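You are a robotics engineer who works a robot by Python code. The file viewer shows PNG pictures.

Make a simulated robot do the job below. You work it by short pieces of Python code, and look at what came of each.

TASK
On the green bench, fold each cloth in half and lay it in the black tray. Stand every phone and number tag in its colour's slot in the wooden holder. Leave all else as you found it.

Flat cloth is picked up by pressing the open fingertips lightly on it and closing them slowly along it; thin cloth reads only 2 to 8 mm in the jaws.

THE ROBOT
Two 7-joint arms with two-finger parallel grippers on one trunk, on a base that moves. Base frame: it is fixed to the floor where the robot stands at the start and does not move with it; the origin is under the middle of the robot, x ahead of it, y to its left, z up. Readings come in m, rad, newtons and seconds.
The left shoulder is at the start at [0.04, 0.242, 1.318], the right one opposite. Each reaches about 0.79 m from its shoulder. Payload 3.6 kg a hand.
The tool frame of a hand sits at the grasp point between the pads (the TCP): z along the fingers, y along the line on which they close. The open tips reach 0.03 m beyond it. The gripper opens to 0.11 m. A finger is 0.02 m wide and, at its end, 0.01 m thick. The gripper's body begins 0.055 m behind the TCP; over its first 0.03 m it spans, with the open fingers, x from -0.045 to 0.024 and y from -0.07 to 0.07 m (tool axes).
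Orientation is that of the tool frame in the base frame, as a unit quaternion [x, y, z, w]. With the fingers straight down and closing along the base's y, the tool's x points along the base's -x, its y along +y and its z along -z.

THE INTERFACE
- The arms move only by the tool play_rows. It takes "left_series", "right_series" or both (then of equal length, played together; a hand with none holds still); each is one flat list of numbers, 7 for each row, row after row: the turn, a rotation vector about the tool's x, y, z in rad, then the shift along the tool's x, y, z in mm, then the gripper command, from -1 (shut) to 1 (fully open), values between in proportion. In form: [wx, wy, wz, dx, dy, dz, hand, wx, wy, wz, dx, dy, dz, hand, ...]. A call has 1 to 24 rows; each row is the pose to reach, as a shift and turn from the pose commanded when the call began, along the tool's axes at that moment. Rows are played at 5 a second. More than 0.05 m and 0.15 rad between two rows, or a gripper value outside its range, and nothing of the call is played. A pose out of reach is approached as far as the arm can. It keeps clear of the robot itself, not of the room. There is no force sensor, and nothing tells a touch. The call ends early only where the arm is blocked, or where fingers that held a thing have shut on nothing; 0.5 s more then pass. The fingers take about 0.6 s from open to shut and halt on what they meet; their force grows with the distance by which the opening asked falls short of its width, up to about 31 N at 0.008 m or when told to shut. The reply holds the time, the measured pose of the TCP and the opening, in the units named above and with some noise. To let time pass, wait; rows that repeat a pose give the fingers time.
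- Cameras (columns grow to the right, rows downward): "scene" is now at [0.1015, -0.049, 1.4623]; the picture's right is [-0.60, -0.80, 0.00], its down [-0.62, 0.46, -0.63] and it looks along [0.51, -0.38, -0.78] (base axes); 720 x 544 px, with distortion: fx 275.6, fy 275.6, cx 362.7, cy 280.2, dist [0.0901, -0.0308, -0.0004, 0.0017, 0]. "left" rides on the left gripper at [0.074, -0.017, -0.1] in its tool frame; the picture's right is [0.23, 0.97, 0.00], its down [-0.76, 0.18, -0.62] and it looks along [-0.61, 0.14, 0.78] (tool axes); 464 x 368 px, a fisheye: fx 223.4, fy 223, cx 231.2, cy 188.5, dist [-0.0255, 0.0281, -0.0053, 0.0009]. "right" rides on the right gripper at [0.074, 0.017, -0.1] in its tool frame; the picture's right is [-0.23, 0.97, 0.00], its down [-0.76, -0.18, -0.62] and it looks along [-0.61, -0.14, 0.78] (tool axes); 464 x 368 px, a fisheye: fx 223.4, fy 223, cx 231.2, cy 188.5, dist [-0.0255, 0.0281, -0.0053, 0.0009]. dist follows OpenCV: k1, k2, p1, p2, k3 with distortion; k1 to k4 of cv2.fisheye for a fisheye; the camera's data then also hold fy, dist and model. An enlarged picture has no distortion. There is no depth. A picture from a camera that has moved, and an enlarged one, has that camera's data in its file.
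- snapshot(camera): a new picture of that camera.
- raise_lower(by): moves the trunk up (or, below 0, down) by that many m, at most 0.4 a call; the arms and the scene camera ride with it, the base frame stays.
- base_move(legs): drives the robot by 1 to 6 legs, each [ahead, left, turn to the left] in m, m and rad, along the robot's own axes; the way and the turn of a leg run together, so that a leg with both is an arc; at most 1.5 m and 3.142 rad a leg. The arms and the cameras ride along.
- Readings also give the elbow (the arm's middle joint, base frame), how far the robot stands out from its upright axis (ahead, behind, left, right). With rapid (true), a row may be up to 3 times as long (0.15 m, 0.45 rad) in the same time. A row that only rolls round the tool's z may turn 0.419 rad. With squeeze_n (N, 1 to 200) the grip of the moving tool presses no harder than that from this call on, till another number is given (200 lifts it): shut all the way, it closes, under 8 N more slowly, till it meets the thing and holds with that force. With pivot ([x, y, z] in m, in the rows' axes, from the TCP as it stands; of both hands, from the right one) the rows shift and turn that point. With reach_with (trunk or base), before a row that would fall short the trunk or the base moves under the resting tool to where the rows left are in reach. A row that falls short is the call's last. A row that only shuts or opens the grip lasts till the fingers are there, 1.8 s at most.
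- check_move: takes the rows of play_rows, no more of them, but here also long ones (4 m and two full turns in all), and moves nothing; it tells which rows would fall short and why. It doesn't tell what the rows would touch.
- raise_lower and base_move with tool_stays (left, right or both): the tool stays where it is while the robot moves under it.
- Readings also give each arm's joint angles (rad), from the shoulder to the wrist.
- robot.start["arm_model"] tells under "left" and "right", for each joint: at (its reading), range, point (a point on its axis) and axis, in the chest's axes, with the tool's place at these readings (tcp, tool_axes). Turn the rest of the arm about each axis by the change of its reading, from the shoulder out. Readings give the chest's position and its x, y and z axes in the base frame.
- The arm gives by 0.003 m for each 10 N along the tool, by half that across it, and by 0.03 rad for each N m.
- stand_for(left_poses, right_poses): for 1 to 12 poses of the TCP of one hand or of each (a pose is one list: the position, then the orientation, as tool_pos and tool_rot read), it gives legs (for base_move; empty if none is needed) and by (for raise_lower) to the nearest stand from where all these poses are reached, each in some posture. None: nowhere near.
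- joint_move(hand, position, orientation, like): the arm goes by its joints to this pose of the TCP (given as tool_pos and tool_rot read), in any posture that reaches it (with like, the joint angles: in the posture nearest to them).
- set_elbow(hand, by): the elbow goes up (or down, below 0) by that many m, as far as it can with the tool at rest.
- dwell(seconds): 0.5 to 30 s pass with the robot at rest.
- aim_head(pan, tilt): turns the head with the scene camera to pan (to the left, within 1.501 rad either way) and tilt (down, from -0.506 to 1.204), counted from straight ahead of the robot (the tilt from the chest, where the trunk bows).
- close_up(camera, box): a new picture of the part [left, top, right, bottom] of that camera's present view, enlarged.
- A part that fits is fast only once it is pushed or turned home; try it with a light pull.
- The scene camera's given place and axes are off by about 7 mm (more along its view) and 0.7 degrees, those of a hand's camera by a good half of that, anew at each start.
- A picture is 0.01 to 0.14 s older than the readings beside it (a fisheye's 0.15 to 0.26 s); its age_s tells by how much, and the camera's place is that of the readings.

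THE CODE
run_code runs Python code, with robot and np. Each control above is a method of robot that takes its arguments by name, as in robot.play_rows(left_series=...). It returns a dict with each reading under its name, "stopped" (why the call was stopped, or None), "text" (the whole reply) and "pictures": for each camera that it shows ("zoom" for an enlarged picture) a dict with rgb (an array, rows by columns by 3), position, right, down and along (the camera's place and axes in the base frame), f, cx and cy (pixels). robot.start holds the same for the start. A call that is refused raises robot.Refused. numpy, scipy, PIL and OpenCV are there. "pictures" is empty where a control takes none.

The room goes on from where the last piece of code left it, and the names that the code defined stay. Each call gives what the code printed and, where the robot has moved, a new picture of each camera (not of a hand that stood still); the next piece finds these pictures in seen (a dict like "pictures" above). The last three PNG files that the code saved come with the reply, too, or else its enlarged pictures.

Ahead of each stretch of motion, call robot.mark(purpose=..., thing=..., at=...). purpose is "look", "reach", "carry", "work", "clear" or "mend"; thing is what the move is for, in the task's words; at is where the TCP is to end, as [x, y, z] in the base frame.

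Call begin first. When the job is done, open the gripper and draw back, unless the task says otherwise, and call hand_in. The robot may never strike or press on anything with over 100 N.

Request:
begin()

```text
The code runs in /workdir/runs/start0.
t: 0.0
left_tool_pos: [0.3406, -0.0587, 1.0455]
left_tool_rot: [0.003, 1.0, -0.002, -0.003]
left_gripper_width: 0.11
left_joint angles: [1.672, 0.012, -1.876, 1.737, -2.005, 1.494, -1.868]
left_elbow: [0.352, 0.218, 1.3229]
right_tool_pos: [0.2995, -0.4438, 1.1087]
right_tool_rot: [0.002, 1.0, 0.0, -0.001]
right_gripper_width: 0.11
right_joint angles: [-0.052, 2.189, -0.396, 2.183, -1.511, 0.979, -3.005]
right_elbow: [0.0849, -0.5021, 1.485]
trunk travel left (down, up): [-0.432, 0.331]
robot x, y, heading: [-0.0017, -0.0012, -0.0]
stands out: [0.42, 0.27, 0.3, 0.58]
chest position: [0.0206, -0.0003, 1.3184]
chest axes: [[0.9984, 0.0, -0.0558], [0.0, 1.0, 0.0002], [0.0558, -0.0002, 0.9984]]
head pan, tilt: [-0.641, 0.888]
at 0 s; pictures: scene, right, left
```

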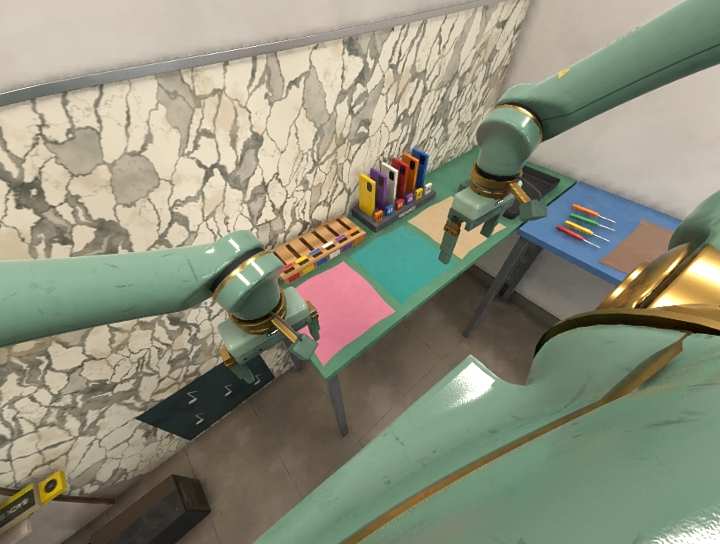

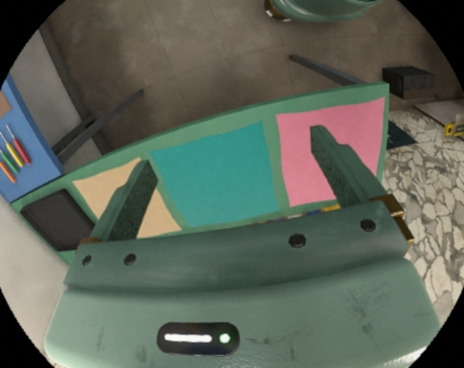

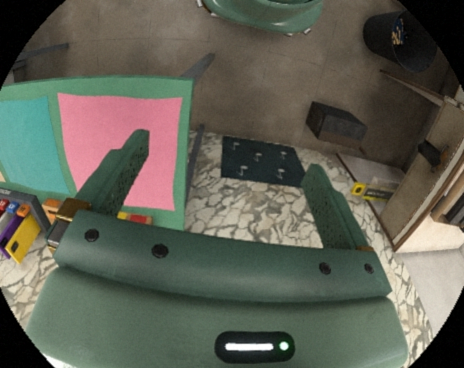

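```python
import numpy as np, cv2
from PIL import Image
print(robot.start.keys())
for k,v in robot.start['pictures'].items():
    print(k,{a:b for a,b in v.items() if a!='rgb'})
print(robot.start['arm_model'])
r=robot.close_up(camera='scene',box=[260,140,440,290])
print(r['text'])
r2=robot.close_up(camera='scene',box=[340,135,450,240])
r3=robot.close_up(camera='scene',box=[265,205,375,300])
```

```text
dict_keys(['stopped', 'text', 't', 'left_tool_pos', 'left_tool_rot', 'left_gripper_width', 'left_joint angles', 'left_elbow', 'right_tool_pos', 'right_tool_rot', 'right_gripper_width', 'right_joint angles', 'right_elbow', 'trunk travel left (down, up)', 'robot x, y, heading', 'stands out', 'chest position', 'chest axes', 'head pan, tilt', 'pictures', 'arm_model'])
scene {'position': array([ 0.1015, -0.049 ,  1.4623]), 'right': array([-0.5976, -0.8018,  0.    ]), 'down': array([-0.6222,  0.4638, -0.6307]), 'along': array([ 0.5057, -0.377 , -0.776 ]), 'f': 275.6, 'cx': 362.7, 'cy': 280.2, 'fy': 275.6, 'dist': array([ 0.0901, -0.0308, -0.0004,  0.0017,  0.    ]), 'model': 'radial', 'age_s': 0.02}
right {'position': array([ 0.226 , -0.4267,  1.2099]), 'right': array([ 0.2294,  0.9733, -0.0017]), 'down': array([ 0.762 , -0.1786,  0.6225]), 'along': array([ 0.6056, -0.144 , -0.7826]), 'f': 223.4, 'cx': 231.2, 'cy': 188.5, 'fy': 223.0, 'dist': array([-0.0255,  0.0281, -0.0053,  0.0009]), 'model': 'fisheye', 'age_s': 0.239}
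left {'position': array([ 0.267 , -0.0752,  1.1456]), 'right': array([-0.2211,  0.9752, -0.0035]), 'down': array([0.7657, 0.1757, 0.6188]), 'along': array([ 0.6041,  0.1341, -0.7856]), 'f': 223.4, 'cx': 231.2, 'cy': 188.5, 'fy': 223.0, 'dist': array([-0.0255,  0.0281, -0.0053,  0.0009]), 'model': 'fisheye', 'age_s': 0.237}
{'left': {'at': [1.67237, 0.01292, -1.87588, 1.73643, -2.00451, 1.49435, -1.86733], 'range': [[-1.15192, 2.96706], [-0.40143, 2.56563], [-2.56563, 2.56563], [0.03491, 2.51327], [-2.86234, 2.86234], [-2.86234, 2.86234], [-3.00197, 3.00197]], 'point': [[0.0195, 0.174, 0.0002], [0.0195, 0.242, 0.0002], [0.1126, 0.2432, 0.0097], [0.3311, 0.2182, 0.0233], [0.3487, 0.1271, -0.0038], [0.3248, -0.0575, -0.0646], [0.3277, -0.0578, -0.1195]], 'axis': [[0.0, -1.0, 0.0002], [-0.1017, 0.0002, 0.9948], [-0.9947, -0.0129, -0.1017], [0.0932, 0.3002, -0.9493], [0.1218, 0.9429, 0.3101], [0.8034, 0.2488, 0.5409], [-0.0511, 0.0041, 0.9987]], 'slides': [False, False, False, False, False, False, False], 'tcp': [0.3346, -0.0583, -0.2543], 'tool_axes': [[-0.9987, 0.0075, -0.0512], [0.0077, 1.0, -0.0037], [0.0511, -0.0041, -0.9987]]}, 'right': {'at': [-0.05306, 2.18899, -0.39689, 2.18271, -1.51058, 0.97948, -3.00528], 'range': [[-1.15192, 2.96706], [-0.40143, 2.56563], [-2.56563, 2.56563], [0.03491, 2.51327], [-2.86234, 2.86234], [-2.86234, 2.86234], [-3.00197, 3.00197]], 'point': [[0.0195, -0.1734, 0.0003], [0.0195, -0.2414, 0.0003], [0.0224, -0.3177, 0.0545], [0.0554, -0.5021, 0.1704], [0.1379, -0.4991, 0.12], [0.2794, -0.4434, -0.0033], [0.2824, -0.4434, -0.0582]], 'axis': [[0.0, -1.0, 0.0002], [-0.9986, 0.0, 0.0527], [0.0306, -0.8147, 0.579], [0.4256, 0.5347, 0.73], [0.7227, 0.2846, -0.6299], [-0.0871, 0.8579, -0.5064], [0.0546, -0.0008, -0.9985]], 'slides': [False, False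, False, False, False, False, False], 'tcp': [0.2898, -0.4435, -0.193], 'tool_axes': [[-0.9985, 0.0035, -0.0546], [0.0035, 1.0, -0.0006], [0.0546, -0.0008, -0.9985]]}}
3.71 times; it has an f, cx and cy of its own
at 0 s; pictures: 002_zoom.png, 003_zoom.png, 004_zoom.png
```

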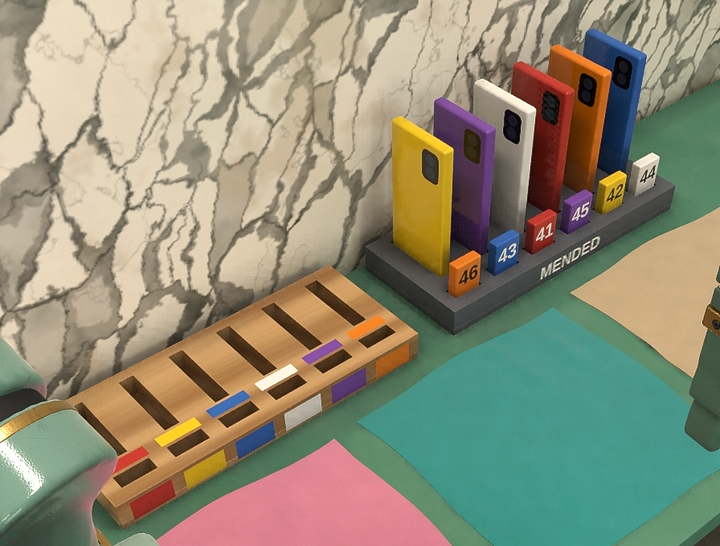

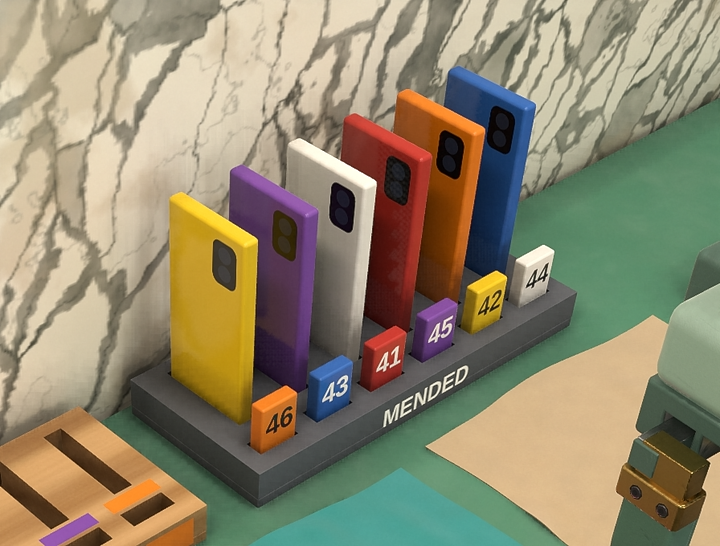

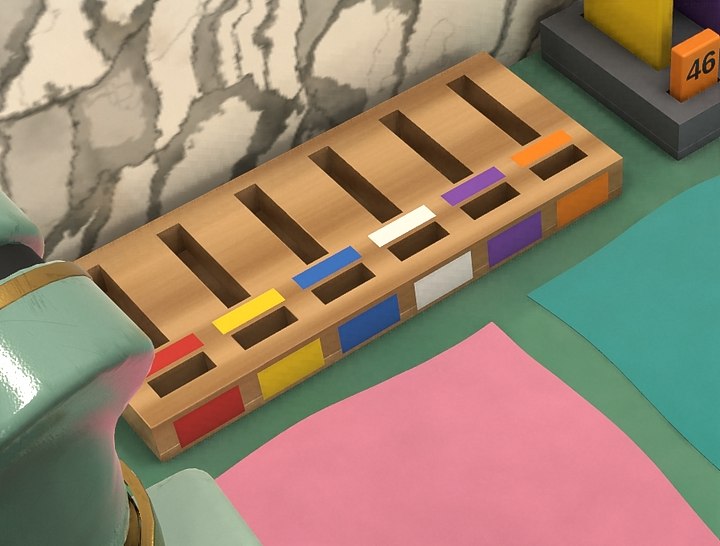

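```python
from scipy.spatial.transform import Rotation as Rot
Z={'holder0':r3['pictures']['zoom'],'rack0':r2['pictures']['zoom'],'both0':r['pictures']['zoom']}
print({a:b for a,b in Z['rack0'].items() if a!='rgb'})
def ray(p,u,v):
    x=(u-p['cx'])/p['f']; y=(v-p['cy'])/p.get('fy',p['f'])
    m=p.get('model')
    if m=='radial' and p.get('dist') is not None:
        K=np.array([[p['f'],0,p['cx']],[0,p.get('fy',p['f']),p['cy']],[0,0,1.]])
        x,y=cv2.undistortPointsIter(np.array([[[u,v]]],float),K,np.array(p['dist'],float),None,None,(3,100,1e-9))[0,0]
        d=np.array([x,y,1.])
    elif m=='fisheye':
        td=np.hypot(x,y); k=p['dist']; t=td
        for i in range(30):
            t=t-(t*(1+k[0]*t**2+k[1]*t**4+k[2]*t**6+k[3]*t**8)-td)/(1+3*k[0]*t**2+5*k[1]*t**4+7*k[2]*t**6+9*k[3]*t**8)
        s=np.sin(t)/td if td>1e-9 else 1
        d=np.array([x*s,y*s,np.cos(t)])
    else: d=np.array([x,y,1.])
    w=d[0]*np.array(p['right'])+d[1]*np.array(p['down'])+d[2]*np.array(p['along'])
    return np.array(p['position'],float),w/np.linalg.norm(w)
def onz(p,u,v,z):
    o,d=ray(p,u,v); return o+d*(z-o[2])/d[2]
def proj(p,P):
    P=np.array(P,float); q=P-np.array(p['position'])
    c=np.array([q@p['right'],q@p['down'],q@p['along']])
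    m=p.get('model'); fy=p.get('fy',p['f'])
    if m=='fisheye':
        rr=np.hypot(c[0],c[1]); t=np.arctan2(rr,c[2]); k=p['dist']
        td=t*(1+k[0]*t**2+k[1]*t**4+k[2]*t**6+k[3]*t**8)
        return np.array([p['cx']+p['f']*td*c[0]/rr,p['cy']+fy*td*c[1]/rr])
    x,y=c[0]/c[2],c[1]/c[2]
    if m=='radial' and p.get('dist') is not None:
        k1,k2,p1,p2,k3=p['dist']; r2_=x*x+y*y; g=1+k1*r2_+k2*r2_**2+k3*r2_**3
        x,y=x*g+2*p1*x*y+p2*(r2_+2*x*x), y*g+p1*(r2_+2*y*y)+2*p2*x*y
    return np.array([p['cx']+p['f']*x,p['cy']+fy*y])
def tri(obs):
    A=np.zeros((3,3));b=np.zeros(3);R=[]
    for p,u,v in obs:
        o,d=ray(p,u,v);M=np.eye(3)-np.outer(d,d);A+=M;b+=M@o;R.append((o,M))
    X=np.linalg.solve(A,b)
    return X,[float(np.round(np.linalg.norm(M@(X-o))*1000,1)) for o,M in R]
np.set_printoptions(precision=4,suppress=True,linewidth=150)
S0=robot.start['pictures']
a=robot.close_up(camera='scene',box=[400,130,600,280]);Z['tray0']=a['pictures']['zoom']
a=robot.close_up(camera='right',box=[0,90,240,280]);Z['rtray0']=a['pictures']['zoom']
a=robot.close_up(camera='left',box=[0,60,240,280]);Z['l0']=a['pictures']['zoom']
```

```text
{'position': array([ 0.1015, -0.049 ,  1.4623]), 'right': array([-0.5976, -0.8018,  0.    ]), 'down': array([-0.6222,  0.4638, -0.6307]), 'along': array([ 0.5057, -0.377 , -0.776 ]), 'f': 1472.9, 'cx': 190.0, 'cy': 758.7, 'age_s': 0.02}
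at 0 s; pictures: 005_zoom.png, 006_zoom.png, 007_zoom.png
```

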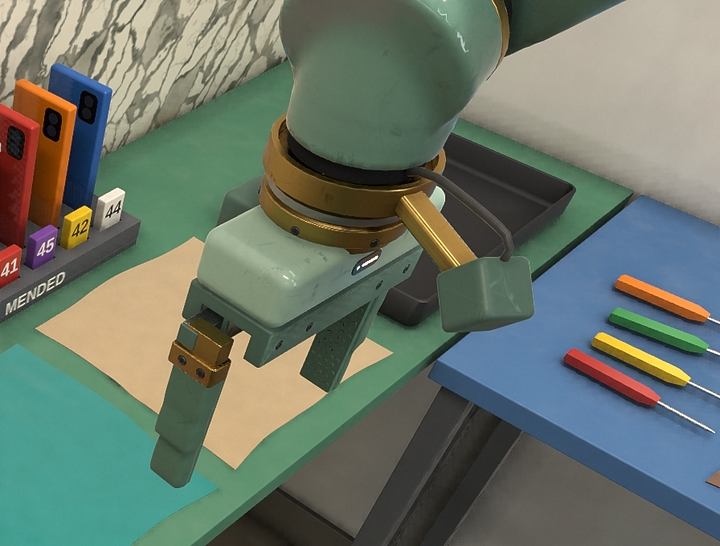

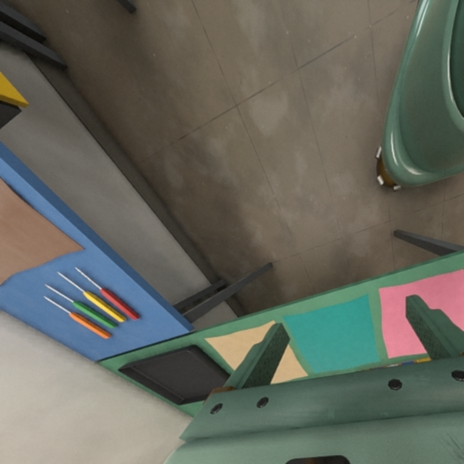

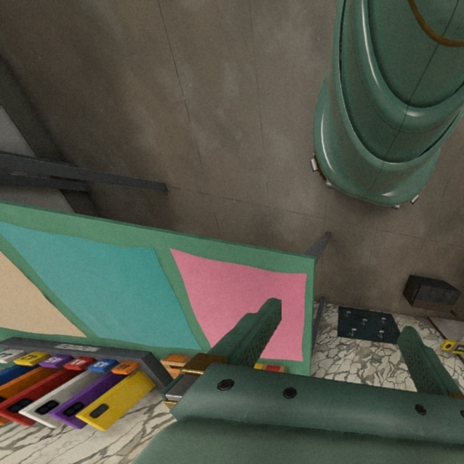

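```python
sc,rc,lc=S0['scene'],S0['right'],S0['left']
print('pink nr',tri([(sc,395,312),(lc,58,93),(rc,276,115)]))
print('pink fr',tri([(sc,342,261),(rc,289,206)]))
print('pink nl',tri([(sc,325,364),(lc,183,98),(rc,385,97)]))
print('teal nr',tri([(sc,449,268),(rc,149,153)]))
print('teal nl',tri([(sc,402,304),(rc,262,122),(lc,47,97)]))
print('bench nl',tri([(sc,327,379),(rc,389,83),(lc,194,80)]))
def save(p,name,box=None,s=3):
    im=Image.fromarray(p['rgb'] if isinstance(p,dict) else p)
    if box: im=im.crop(box)
    im=im.resize((int(im.width*s),int(im.height*s)),Image.BICUBIC); im.save(name)
save(sc,'a.png',(260,140,600,400),3)
save(rc,'b.png',(0,60,420,280),2.5)
```

```text
pink nr (array([ 0.3824, -0.3751,  0.806 ]), [3.3, 2.6, 1.5])
pink fr (array([ 0.6459, -0.3693,  0.789 ]), [1.4, 1.4])
pink nl (array([ 0.3699, -0.1325,  0.8107]), [3.1, 3.4, 0.7])
teal nr (array([ 0.4593, -0.7198,  0.6841]), [3.4, 3.4])
teal nl (array([ 0.3899, -0.4052,  0.8093]), [1.4, 1.2, 1.6])
bench nl (array([ 0.3394, -0.1195,  0.8058]), [1.6, 1.8, 2.3])
at 0 s; pictures: a.png, b.png
```

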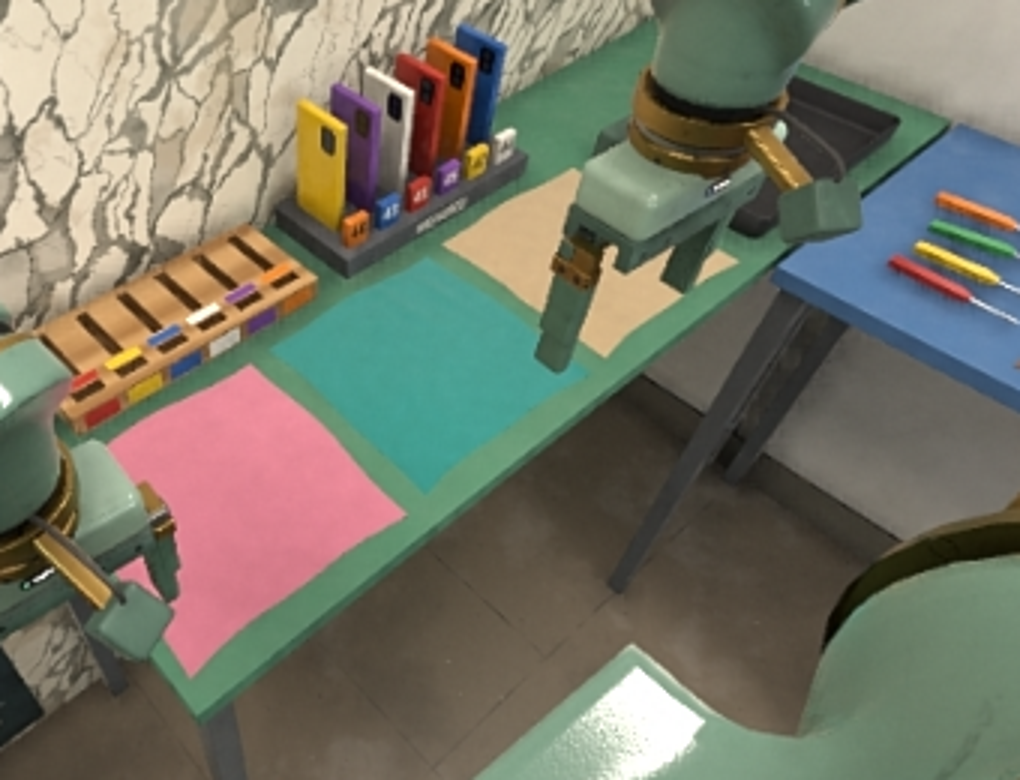

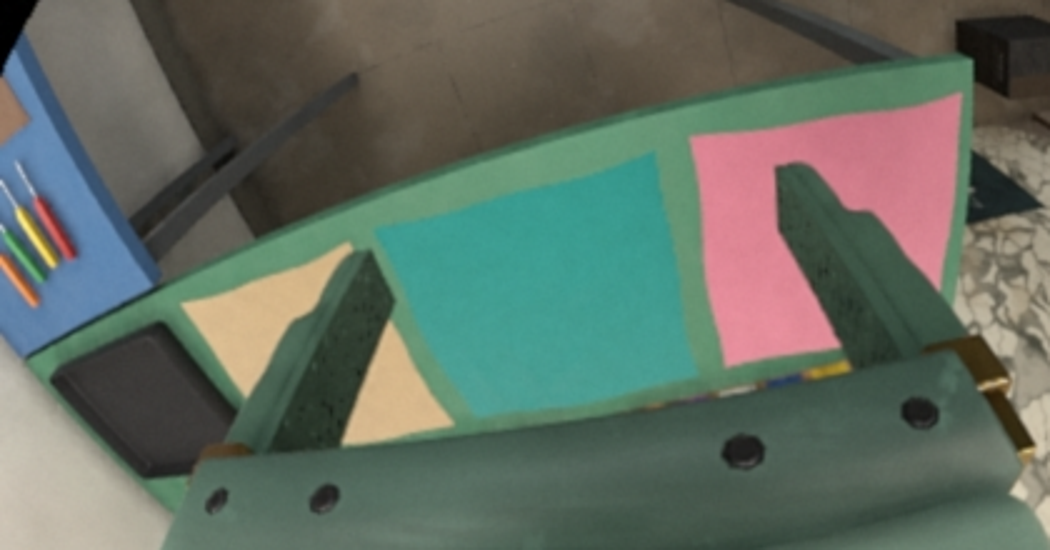

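```python
def projN(p,P):
    q=P-np.array(p['position'])
    c=np.stack([q@p['right'],q@p['down'],q@p['along']],-1)
    m=p.get('model'); fy=p.get('fy',p['f'])
    if m=='fisheye':
        rr=np.hypot(c[...,0],c[...,1])+1e-12; t=np.arctan2(rr,c[...,2]); k=p['dist']
        td=t*(1+k[0]*t**2+k[1]*t**4+k[2]*t**6+k[3]*t**8)
        return p['cx']+p['f']*td*c[...,0]/rr,p['cy']+fy*td*c[...,1]/rr
    zz=np.maximum(c[...,2],1e-3)
    x,y=c[...,0]/zz,c[...,1]/zz
    if m=='radial' and p.get('dist') is not None:
        k1,k2,p1,p2,k3=p['dist']; r2_=np.minimum(x*x+y*y,3.3); g=1+k1*r2_+k2*r2_**2+k3*r2_**3
        x,y=x*g+2*p1*x*y+p2*(r2_+2*x*x), y*g+p1*(r2_+2*y*y)+2*p2*x*y
    return p['cx']+p['f']*x,p['cy']+fy*y
def ortho(p,z,xr,yr,res=0.001,grid=0.05,name=None):
    # up = +x, left = +y
    xs=np.arange(xr[1],xr[0],-res); ys=np.arange(yr[1],yr[0],-res)
    X,Y=np.meshgrid(xs,ys,indexing='ij')
    u,v=projN(p,np.stack([X,Y,np.full_like(X,z)],-1))
    im=cv2.remap(np.ascontiguousarray(p['rgb']),u.astype(np.float32),v.astype(np.float32),cv2.INTER_CUBIC)
    if grid:
        ov=im.copy()
        for x in np.arange(np.ceil(xr[0]/grid)*grid,xr[1],grid):
            rr=int(round((xr[1]-x)/res)); cv2.line(ov,(0,rr),(im.shape[1],rr),(255,255,255),1)
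        for y in np.arange(np.ceil(yr[0]/grid)*grid,yr[1],grid):
            c=int(round((yr[1]-y)/res)); cv2.line(ov,(c,0),(c,im.shape[0]),(255,255,255),1)
        im=cv2.addWeighted(ov,0.35,im,0.65,0)
        for x in np.arange(np.ceil(xr[0]/grid)*grid,xr[1],grid):
            rr=int(round((xr[1]-x)/res)); cv2.putText(im,'%.2f'%x,(0,rr-2),0,0.4,(255,255,0),1)
        for y in np.arange(np.ceil(yr[0]/grid)*grid,yr[1],grid):
            c=int(round((yr[1]-y)/res)); cv2.putText(im,'%.2f'%y,(c-18,12),0,0.36,(255,255,0),1)
    if name: Image.fromarray(im).save(name)
    return im
_=ortho(sc,0.805,(-0.2,0.95),(-1.45,0.0),0.00125,0.1,'a.png')
_=ortho(rc,0.805,(-0.2,0.95),(-1.45,0.0),0.00125,0.1,'b.png')
```

```text
at 0 s; pictures: a.png, b.png
```

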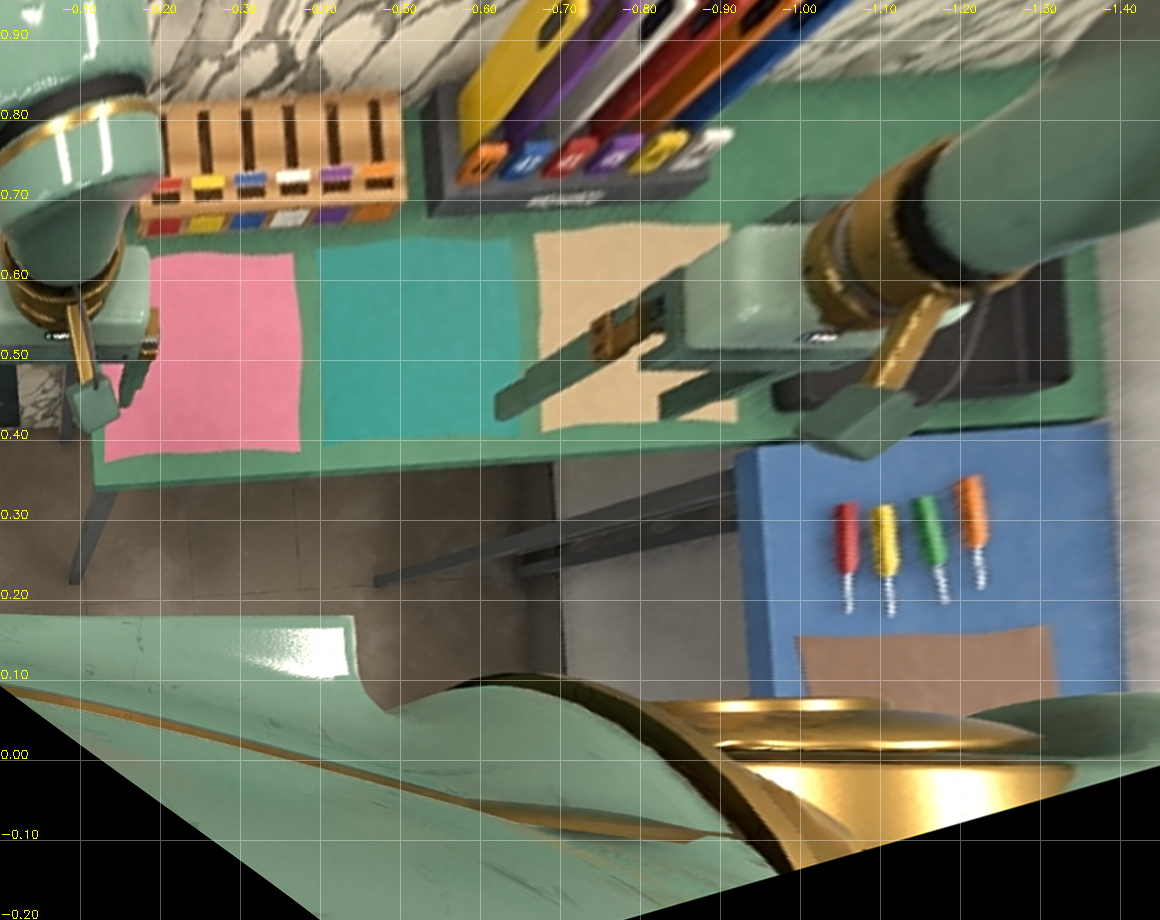

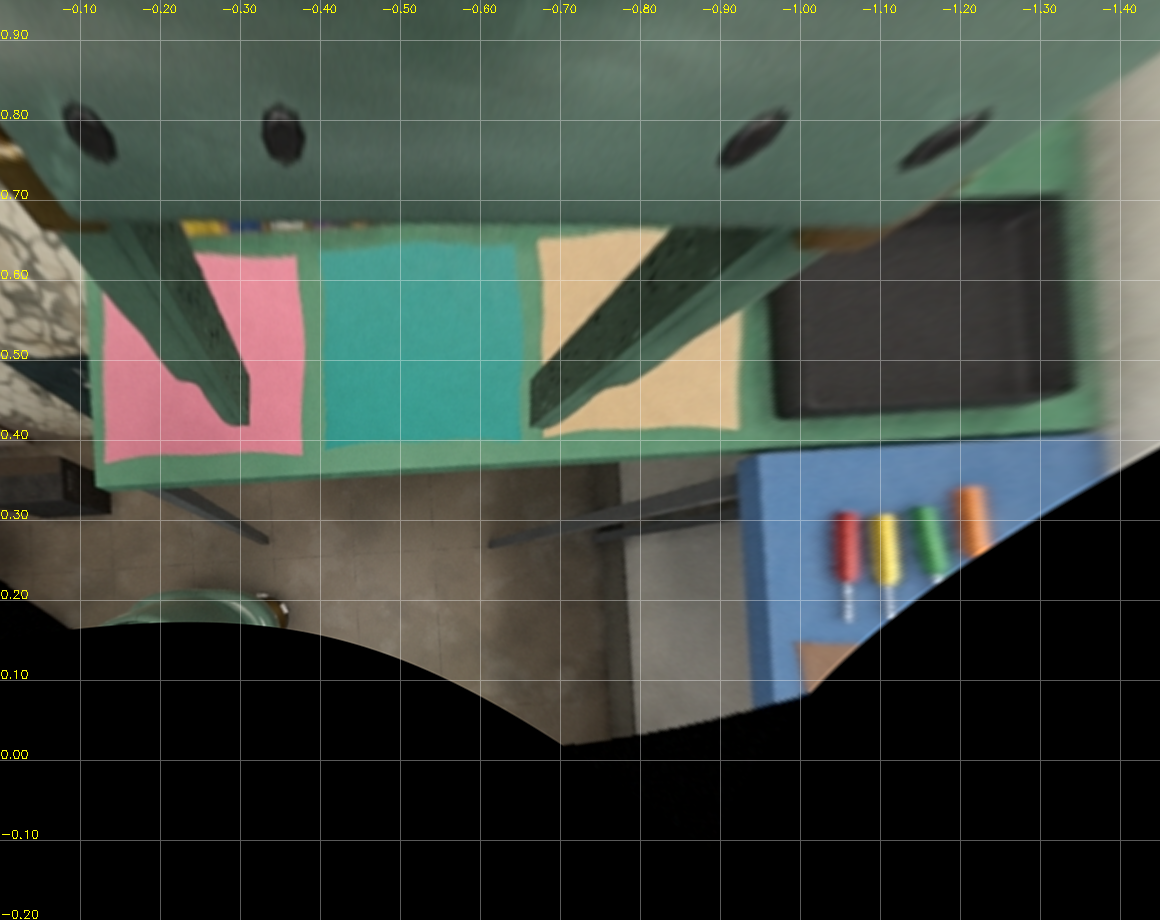

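```python
TH=np.radians(3.0)   # bench yaw estimate
def Rdown(yaw=0,tilt=0,tdir=0):
    # fingers down, closing along base y turned by yaw; then lean fingertips toward azimuth tdir by tilt
    R0=Rot.from_euler('z',yaw)*Rot.from_quat([0,1,0,0])
    ax=np.array([np.sin(tdir),-np.cos(tdir),0])
    return Rot.from_rotvec(ax*tilt)*R0
def pose(p,R): return [float(x) for x in list(p)+list(R.as_quat())]
print(Rdown(0,0.5,0).as_matrix())
def sf(L=None,R=None):
    kw={}
    if L: kw['left_poses']=L
    if R: kw['right_poses']=R
    try:
        a=robot.stand_for(**kw); return {k:v for k,v in a.items() if k in('text',)}
    except robot.Refused as e: return str(e)
for yl,yr in [(-90,90),(90,-90),(-90,-90),(90,90)]:
    RL=Rdown(np.radians(yl));RR=Rdown(np.radians(yr))
    print(yl,yr,'pink',sf([pose([0.505,-0.155,0.835],RL),pose([0.505,-0.155,1.0],RL)],[pose([0.51,-0.355,0.835],RR),pose([0.51,-0.355,1.0],RR)]))
    print(yl,yr,'tray',sf([pose([0.48,-1.03,0.85],RL),pose([0.6,-1.03,0.95],RL)],[pose([0.49,-1.23,0.85],RR),pose([0.61,-1.23,0.95],RR)]))
print('phone',sf(None,[pose([0.77,-0.8,0.95],Rdown()),pose([0.77,-0.8,1.05],Rdown())]))
print('phone',sf(None,[pose([0.77,-0.8,0.95],Rdown(0,0.6)),pose([0.77,-0.8,1.05],Rdown(0,0.6))]))
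for uv in [(200,3),(213,14),(290,34),(305,32),(260,33)]:
    print(onz(lc,*uv,0.05),onz(lc,*uv,0.25))
a=robot.close_up(camera='left',box=[150,0,370,120])
a=robot.close_up(camera='right',box=[220,0,420,100])
```

```text
[[-0.8776  0.      0.4794]
 [ 0.      1.      0.    ]
 [-0.4794  0.     -0.8776]]
-90 90 pink {'text': 'legs: [[0.075, -0.075, 0.0]]\nby: -0.2'}
-90 90 tray {'text': 'legs: [[0.15, -0.75, 0.0], [0.0, 0.0, -0.524]]\nby: -0.3'}
90 -90 pink {'text': 'legs: [[0.075, -0.075, 0.0]]\nby: -0.2'}
90 -90 tray {'text': 'legs: [[0.15, -0.75, 0.0], [0.0, 0.0, -0.524]]\nby: -0.3'}
-90 -90 pink {'text': 'legs: [[0.075, -0.075, 0.0]]\nby: -0.2'}
-90 -90 tray {'text': 'legs: [[0.15, -0.75, 0.0], [0.0, 0.0, -0.524]]\nby: -0.3'}
90 90 pink {'text': 'legs: [[0.075, -0.075, 0.0]]\nby: -0.2'}
90 90 tray {'text': 'legs: [[0.15, -0.75, 0.0], [0.0, 0.0, -0.524]]\nby: -0.3'}
phone {'text': 'legs: [[0.225, -0.45, 0.0]]\nby: -0.2'}
phone {'text': 'legs: [[0.225, -0.45, 0.0]]\nby: 0.0'}
[ 0.1106 -0.2573  0.05  ] [ 0.1392 -0.2241  0.25  ]
[ 0.1552 -0.1881  0.05  ] [ 0.1756 -0.1675  0.25  ]
[0.1594 0.1755 0.05  ] [0.1791 0.1297 0.25  ]
[0.124  0.2416 0.05  ] [0.1501 0.1838 0.25  ]
[0.198 0.04  0.05 ] [0.2106 0.0189 0.25  ]
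at 0 s; pictures: scene, 018_zoom.png, 019_zoom.png
```

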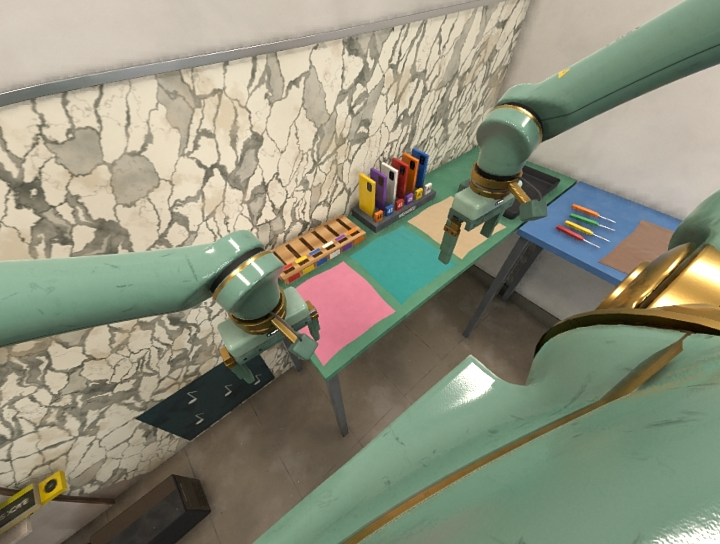

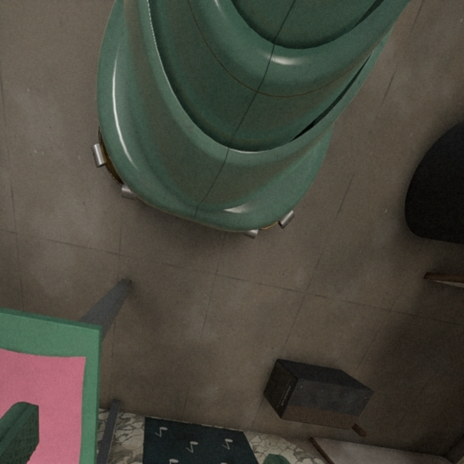

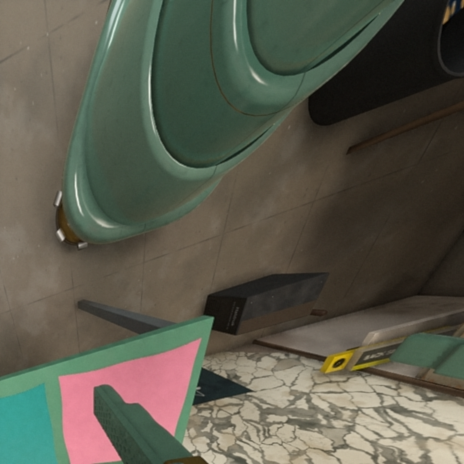

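```python
AM=robot.start['arm_model']
def fk(h,q,full=False):
    m=AM[h]; R=np.eye(3); t=np.zeros(3); pts=[];axs=[]
    for i in range(7):
        a=np.array(m['axis'][i]);a=a/np.linalg.norm(a);p=np.array(m['point'][i])
        pts.append(R@p+t);axs.append(R@a)
        Ri=Rot.from_rotvec(a*(q[i]-m['at'][i])).as_matrix()
        t=t+R@(p-Ri@p);R=R@Ri
    T=np.array(m['tool_axes']).T
    P=R@np.array(m['tcp'])+t
    return (P,R@T,np.array(pts),np.array(axs)) if full else (P,R@T)
def chest(st): return np.array(st['chest position']),np.array(st['chest axes']).T
cp,cR=chest(robot.start)
for h in('left','right'):
    P,Rm=fk(h,robot.start[h+'_joint angles']);print(cp+cR@P,Rot.from_matrix(cR@Rm).as_quat())
def ik(h,P,R,cp,cR,q0,it=150):
    Pt=cR.T@(np.array(P)-cp);Rt=cR.T@R.as_matrix();q=np.array(q0,float);rg=np.array(AM[h]['range']);mid=rg.mean(1);half=(rg[:,1]-rg[:,0])/2
    for k in range(it):
        p,Rm,pts,axs=fk(h,q,True)
        e=np.r_[Pt-p,0.25*Rot.from_matrix(Rt@Rm.T).as_rotvec()]
        J=np.vstack([np.cross(axs,p-pts).T,0.25*axs.T])
        Jp=J.T@np.linalg.inv(J@J.T+1e-4*np.eye(6))
        g=-((q-mid)/half)**3*0.1*(k<it-25)
        dq=Jp@e+(np.eye(7)-Jp@J)@g
        dq*=min(1,0.25/np.abs(dq).max()) if np.abs(dq).max()>0 else 1
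        q=np.clip(q+dq,rg[:,0]+.02,rg[:,1]-.02)
    return q,np.linalg.norm(e),cp+cR@pts[3]
for uv in [(346,434),(466,335),(506,300)]: print('foot',onz(sc,*uv,0.0))
for uv in [(143,91),(289,57)]: print('foot r',onz(rc,*uv,0.0))
t0=Z['tray0']
for z in(0.805,0.835):
    print(z,[onz(t0,*uv,z) for uv in[(575,186),(452,133),(413,308),(415,326),(560,214)]])
print('blue corner',onz(t0,441,361,0.805))
a=robot.close_up(camera='right',box=[10,170,110,270])
Z['rtray1']=a['pictures']['zoom']
a=robot.close_up(camera='scene',box=[470,150,580,235])
Z['tray1']=a['pictures']['zoom']
```

```text
[ 0.34   -0.0588  1.0457] [ 0.005   1.     -0.002  -0.0023]
[ 0.2997 -0.4436  1.1099] [ 0.0013  1.     -0.0003  0.0005]
foot [ 0.3654 -0.1486  0.    ]
foot [ 0.3674 -0.9948  0.    ]
foot [ 0.3841 -1.3885  0.    ]
foot r [ 0.3604 -0.9735  0.    ]
foot r [ 0.3726 -0.152   0.    ]
0.805 [array([ 0.4743, -1.3384,  0.805 ]), array([ 0.6278, -1.3281,  0.805 ]), array([ 0.4513, -0.9961,  0.805 ]), array([ 0.4329, -0.973 ,  0.805 ]), array([ 0.4537, -1.2718,  0.805 ])]
0.835 [array([ 0.4573, -1.2796,  0.835 ]), array([ 0.6037, -1.2697,  0.835 ]), array([ 0.4353, -0.9528,  0.835 ]), array([ 0.4178, -0.9309,  0.835 ]), array([ 0.4376, -1.216 ,  0.835 ])]
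blue corner [ 0.3861 -0.9475  0.805 ]
at 0 s; pictures: 021_zoom.png, 022_zoom.png
```

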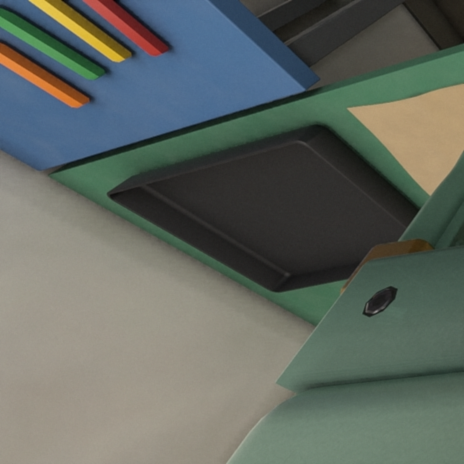

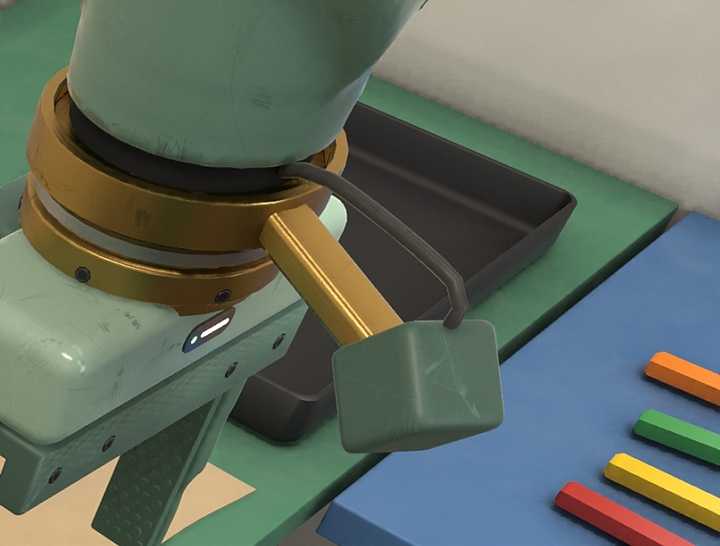

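```python
def chest_at(x,y,h,dz,pitch=0.056,fx=0.022):
    Rz=Rot.from_euler('z',h).as_matrix()
    return np.array([x,y,0])+Rz@np.array([fx,0,1.318+dz]),Rz@Rot.from_euler('y',pitch).as_matrix()
qL=robot.start['left_joint angles'];qR=robot.start['right_joint angles']
def path_ik(h,q,seq):
    for nm,P,R,c in seq:
        q,e,el=ik(h,P,R,*c,q)
        print('   ',nm,np.round(q,2),'err %.3f'%e,'elbow',np.round(el,2))
    return q
d=np.radians
cA=chest_at(0.10,-0.25,TH,-0.2); cT=chest_at(0.15,-0.68,d(-30),-0.2)
for h,q,yy,yt in(('left',qL,-0.15,-1.02),('right',qR,-0.36,-1.23)):
    for yaw in(-90,90):
        print(h,yaw)
        seq=[('mid',[0.48,yy,0.95],Rdown(d(yaw/2)+TH),cA),('grasp',[0.505,yy,0.835],Rdown(d(yaw)+TH),cA),('lift',[0.505,yy,1.02],Rdown(d(yaw)+TH),cA),
             ('trayfar',[0.62,yt,0.95],Rdown(d(yaw)+TH,d(20),TH),cT),('traynear',[0.50,yt,0.85],Rdown(d(yaw)+TH,d(20),TH),cT)]
        path_ik(h,q,seq)
```

```text
left -90
    mid [ 2.01  0.44 -1.93  1.97 -1.75  1.51 -2.94] err 0.000 elbow [0.4  0.12 1.22]
    grasp [ 2.    0.22 -2.34  1.83 -1.58  0.99 -2.98] err 0.156 elbow [0.42 0.06 1.21]
    lift [ 2.18  0.41 -1.94  1.83 -1.58  1.59 -2.98] err 0.234 elbow [0.38 0.11 1.26]
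    trayfar [ 1.89 -0.37 -2.25  0.66 -1.61  1.56 -2.98] err 0.168 elbow [ 0.48 -0.75  1.17]
    traynear [ 1.8  -0.38 -2.21  1.01 -1.77  1.43 -2.98] err 0.063 elbow [ 0.48 -0.75  1.15]
left 90
    mid [ 1.93  0.46 -1.84  1.97 -1.84  1.61 -1.39] err 0.000 elbow [0.4  0.12 1.2 ]
    grasp [ 1.68  0.41 -1.93  1.83 -2.03  1.46 -0.58] err 0.000 elbow [0.42 0.11 1.12]
    lift [ 2.05  0.44 -1.78  1.83 -1.75  1.76 -0.79] err 0.000 elbow [0.39 0.12 1.23]
    trayfar [ 1.79 -0.32 -1.94  0.65 -2.01  1.71 -0.55] err 0.000 elbow [ 0.49 -0.74  1.15]
    traynear [ 1.68 -0.38 -2.01  1.   -2.09  1.61 -0.06] err 0.000 elbow [ 0.48 -0.75  1.12]
right -90
    mid [-1.01  2.55  1.07  2.09 -1.69  1.41 -1.4 ] err 0.009 elbow [ 0.41 -0.63  1.24]
    grasp [-1.13  2.55  0.89  1.97 -1.82  1.14 -0.5 ] err 0.068 elbow [ 0.42 -0.63  1.2 ]
    lift [-0.89  2.55  1.13  1.95 -1.58  1.57 -0.83] err 0.012 elbow [ 0.39 -0.63  1.27]
    trayfar [-1.13  2.55  0.91  0.84 -1.2   1.17 -2.22] err 0.148 elbow [ 0.21 -1.17  1.2 ]
    traynear [-1.13  2.52  0.56  1.38 -1.09  0.67 -1.98] err 0.005 elbow [ 0.2  -1.18  1.19]
right 90
    mid [-1.01  2.55  1.07  2.09 -1.69  1.41 -2.97] err 0.009 elbow [ 0.41 -0.63  1.24]
    grasp [-1.13  2.55  0.8   1.95 -1.69  1.03 -2.98] err 0.216 elbow [ 0.42 -0.63  1.2 ]
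    lift [-0.9   2.55  1.13  1.95 -1.58  1.58 -2.98] err 0.255 elbow [ 0.39 -0.63  1.26]
    trayfar [-1.13  2.55  0.91  0.84 -1.2   1.17  0.92] err 0.148 elbow [ 0.21 -1.17  1.2 ]
    traynear [-1.13  2.54  0.54  1.38 -1.05  0.65  1.14] err 0.000 elbow [ 0.2  -1.18  1.19]
at 0 s; pictures: none, as the robot has not moved
```

```python
rng=np.random.default_rng(0)
def sols(h,P,R,c,n=30):
    rg=np.array(AM[h]['range']);out=[]
    for i in range(n):
        q,e,el=ik(h,P,R,*c,rng.uniform(rg[:,0],rg[:,1]))
        if e<1e-3 and not any(np.abs(q-o[0]).max()<0.35 for o in out): out.append((q,el))
    for q,el in out:
        print('   ',np.round(q,2),'margin %.2f'%np.minimum(q-rg[:,0],rg[:,1]-q).min(),'elbow',np.round(el,2))
    return out
for yaw in(-90,90):
    print('right',yaw);sols('right',[0.505,-0.36,0.835],Rdown(d(yaw)+TH),cA)
    print('left',yaw);sols('left',[0.505,-0.15,0.835],Rdown(d(yaw)+TH),cA)
```

```text
right -90
    [ 1.65  0.59 -1.91  1.95 -2.11  1.5  -0.64] margin 0.56 elbow [ 0.44 -0.63  1.11]
    [ 1.2   0.62 -1.36  1.95  1.91 -2.03 -2.75] margin 0.25 elbow [ 0.41 -0.63  1.01]
left -90
    [ 1.52  0.45 -1.74  1.83 -2.22  1.66  2.47] margin 0.53 elbow [0.41 0.12 1.08]
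    [ 1.4   0.46 -1.59  1.83  1.91 -1.82  0.38] margin 0.69 elbow [0.41 0.12 1.05]
    [ 0.82  0.26 -0.87  1.83  2.69  2.84  1.38] margin 0.02 elbow [0.35 0.07 0.91]
right 90
    [ 1.38  0.63 -1.58  1.95  1.9  -1.81  0.33] margin 0.56 elbow [ 0.42 -0.64  1.05]
    [ 1.67  0.59 -1.92  1.95 -2.1   1.49  2.51] margin 0.49 elbow [ 0.44 -0.63  1.12]
    [ 0.76  0.42 -0.81  1.95  2.75  2.84  1.34] margin 0.02 elbow [ 0.37 -0.58  0.91]
left 90
    [ 1.24  0.45 -1.4   1.83  1.91 -2.03 -2.7 ] margin 0.30 elbow [0.4  0.12 1.01]
    [ 0.83  0.27 -0.89  1.83  2.75  2.79 -1.71] margin 0.07 elbow [0.35 0.07 0.91]
    [ 1.68  0.41 -1.93  1.83 -2.03  1.46 -0.58] margin 0.63 elbow [0.42 0.11 1.12]
at 0 s; pictures: none, as the robot has not moved
```

```python
ST={'s':robot.start}
def upd(r,reset=()):
    ST['s']=r
    for h in reset: CMD[h]=meas(h)
    if r.get('stopped'): print('STOPPED',r['stopped'])
    return r
def meas(h): s=ST['s'];return np.array(s[h+'_tool_pos'],float),Rot.from_quat(s[h+'_tool_rot'])
CMD={h:meas(h) for h in('left','right')}
robot.mark(purpose='reach',thing='pink cloth',at=[0.505,-0.15,0.835])
r=upd(robot.base_move(legs=[[0.10,-0.28,float(TH)]]),('left','right'))
print(r['text'])
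r=upd(robot.aim_head(pan=-0.3,tilt=0.8))
print(r['text'])
```

```text
t: 2.0
left_tool_pos: [0.4517, -0.3227, 1.045]
left_tool_rot: [-0.022, 1.0, 0.0, -0.003]
left_gripper_width: 0.11
left_joint angles: [1.672, 0.012, -1.876, 1.735, -2.004, 1.496, -1.868]
left_elbow: [0.448, -0.0439, 1.3229]
right_tool_pos: [0.4301, -0.7095, 1.1078]
right_tool_rot: [-0.024, 1.0, 0.001, -0.002]
right_gripper_width: 0.11
right_joint angles: [-0.052, 2.189, -0.398, 2.182, -1.51, 0.981, -3.009]
right_elbow: [0.218, -0.7774, 1.485]
trunk travel left (down, up): [-0.432, 0.331]
robot x, y, heading: [0.1082, -0.2826, 0.05]
stands out: [0.42, 0.32, 0.3, 0.58]
chest position: [0.1292, -0.2805, 1.3186]
chest axes: [[0.9971, 0.0508, -0.057], [-0.0508, 0.9987, 0.0019], [0.057, 0.001, 0.9984]]
head pan, tilt: [-0.641, 0.888]
t: 3.2
left_tool_pos: [0.4501, -0.3201, 1.0454]
left_tool_rot: [-0.022, 1.0, -0.002, -0.003]
left_gripper_width: 0.11
left_joint angles: [1.672, 0.012, -1.876, 1.737, -2.004, 1.494, -1.868]
left_elbow: [0.4479, -0.043, 1.3228]
right_tool_pos: [0.4282, -0.7069, 1.1093]
right_tool_rot: [-0.024, 1.0, 0.0, -0.001]
right_gripper_width: 0.11
right_joint angles: [-0.052, 2.189, -0.398, 2.183, -1.51, 0.979, -3.007]
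right_elbow: [0.217, -0.7759, 1.4849]
trunk travel left (down, up): [-0.432, 0.331]
robot x, y, heading: [0.106, -0.2754, 0.052]
stands out: [0.42, 0.32, 0.3, 0.58]
chest position: [0.1274, -0.2779, 1.3184]
chest axes: [[0.9972, 0.0506, -0.0557], [-0.0507, 0.9987, 0.0001], [0.0556, 0.0027, 0.9984]]
head pan, tilt: [-0.302, 0.799]
at 3 s; pictures: scene, right, left
```

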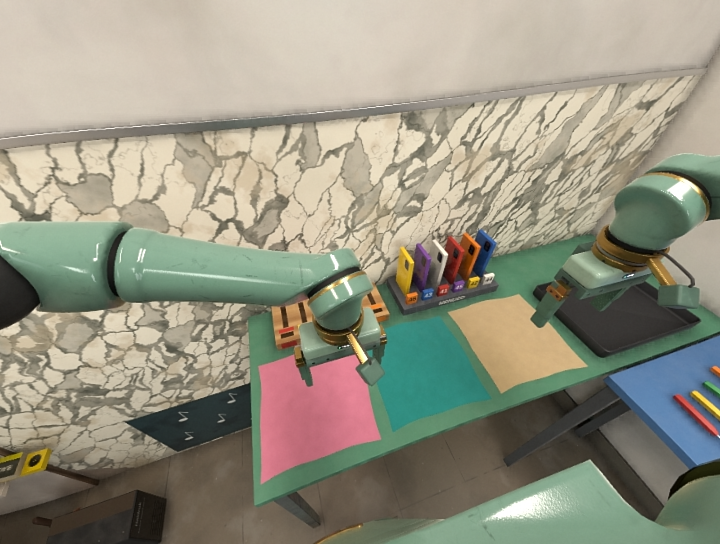

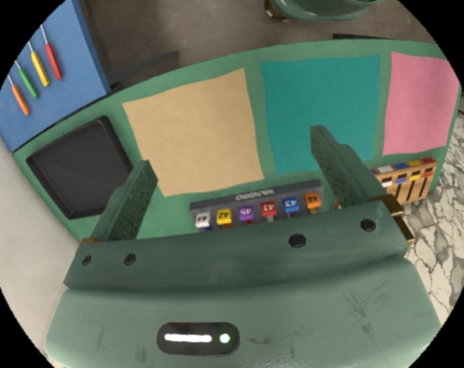

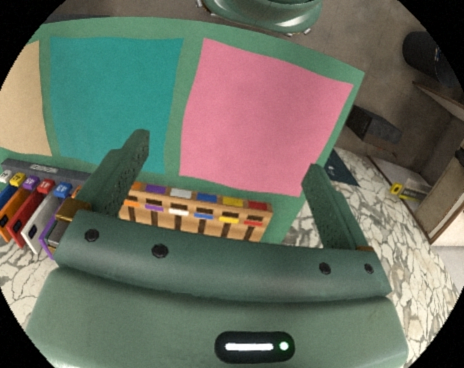

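```python
S1=dict(seen)
def cu(cam,box,key=None):
    a=robot.close_up(camera=cam,box=[int(b) for b in box]);p=a['pictures']['zoom']
    if key: Z[key]=p
    return p
cu('scene',[380,215,510,325],'rack1');cu('scene',[520,255,710,370],'tray2');cu('left',[110,160,290,260],'holdL1');cu('right',[175,165,345,245],'rackR1');cu('right',[10,95,160,235],'trayR1')
cu('left',[165,20,375,215],'pinkL1');cu('right',[365,35,464,175],'pinkR1');cu('scene',[240,335,400,500],'pinkS1')
ims=[ortho(Z[k],0.805,(0.33,0.69),(-0.43,-0.08),0.001,0.05) for k in('pinkL1','pinkR1','pinkS1')]
Image.fromarray(np.hstack(ims)).save('a.png')
Image.fromarray(Z['tray2']['rgb']).save('b.png');Image.fromarray(Z['trayR1']['rgb']).resize((928,928)).save('c.png')
```

```text
at 3 s; pictures: a.png, b.png, c.png
```

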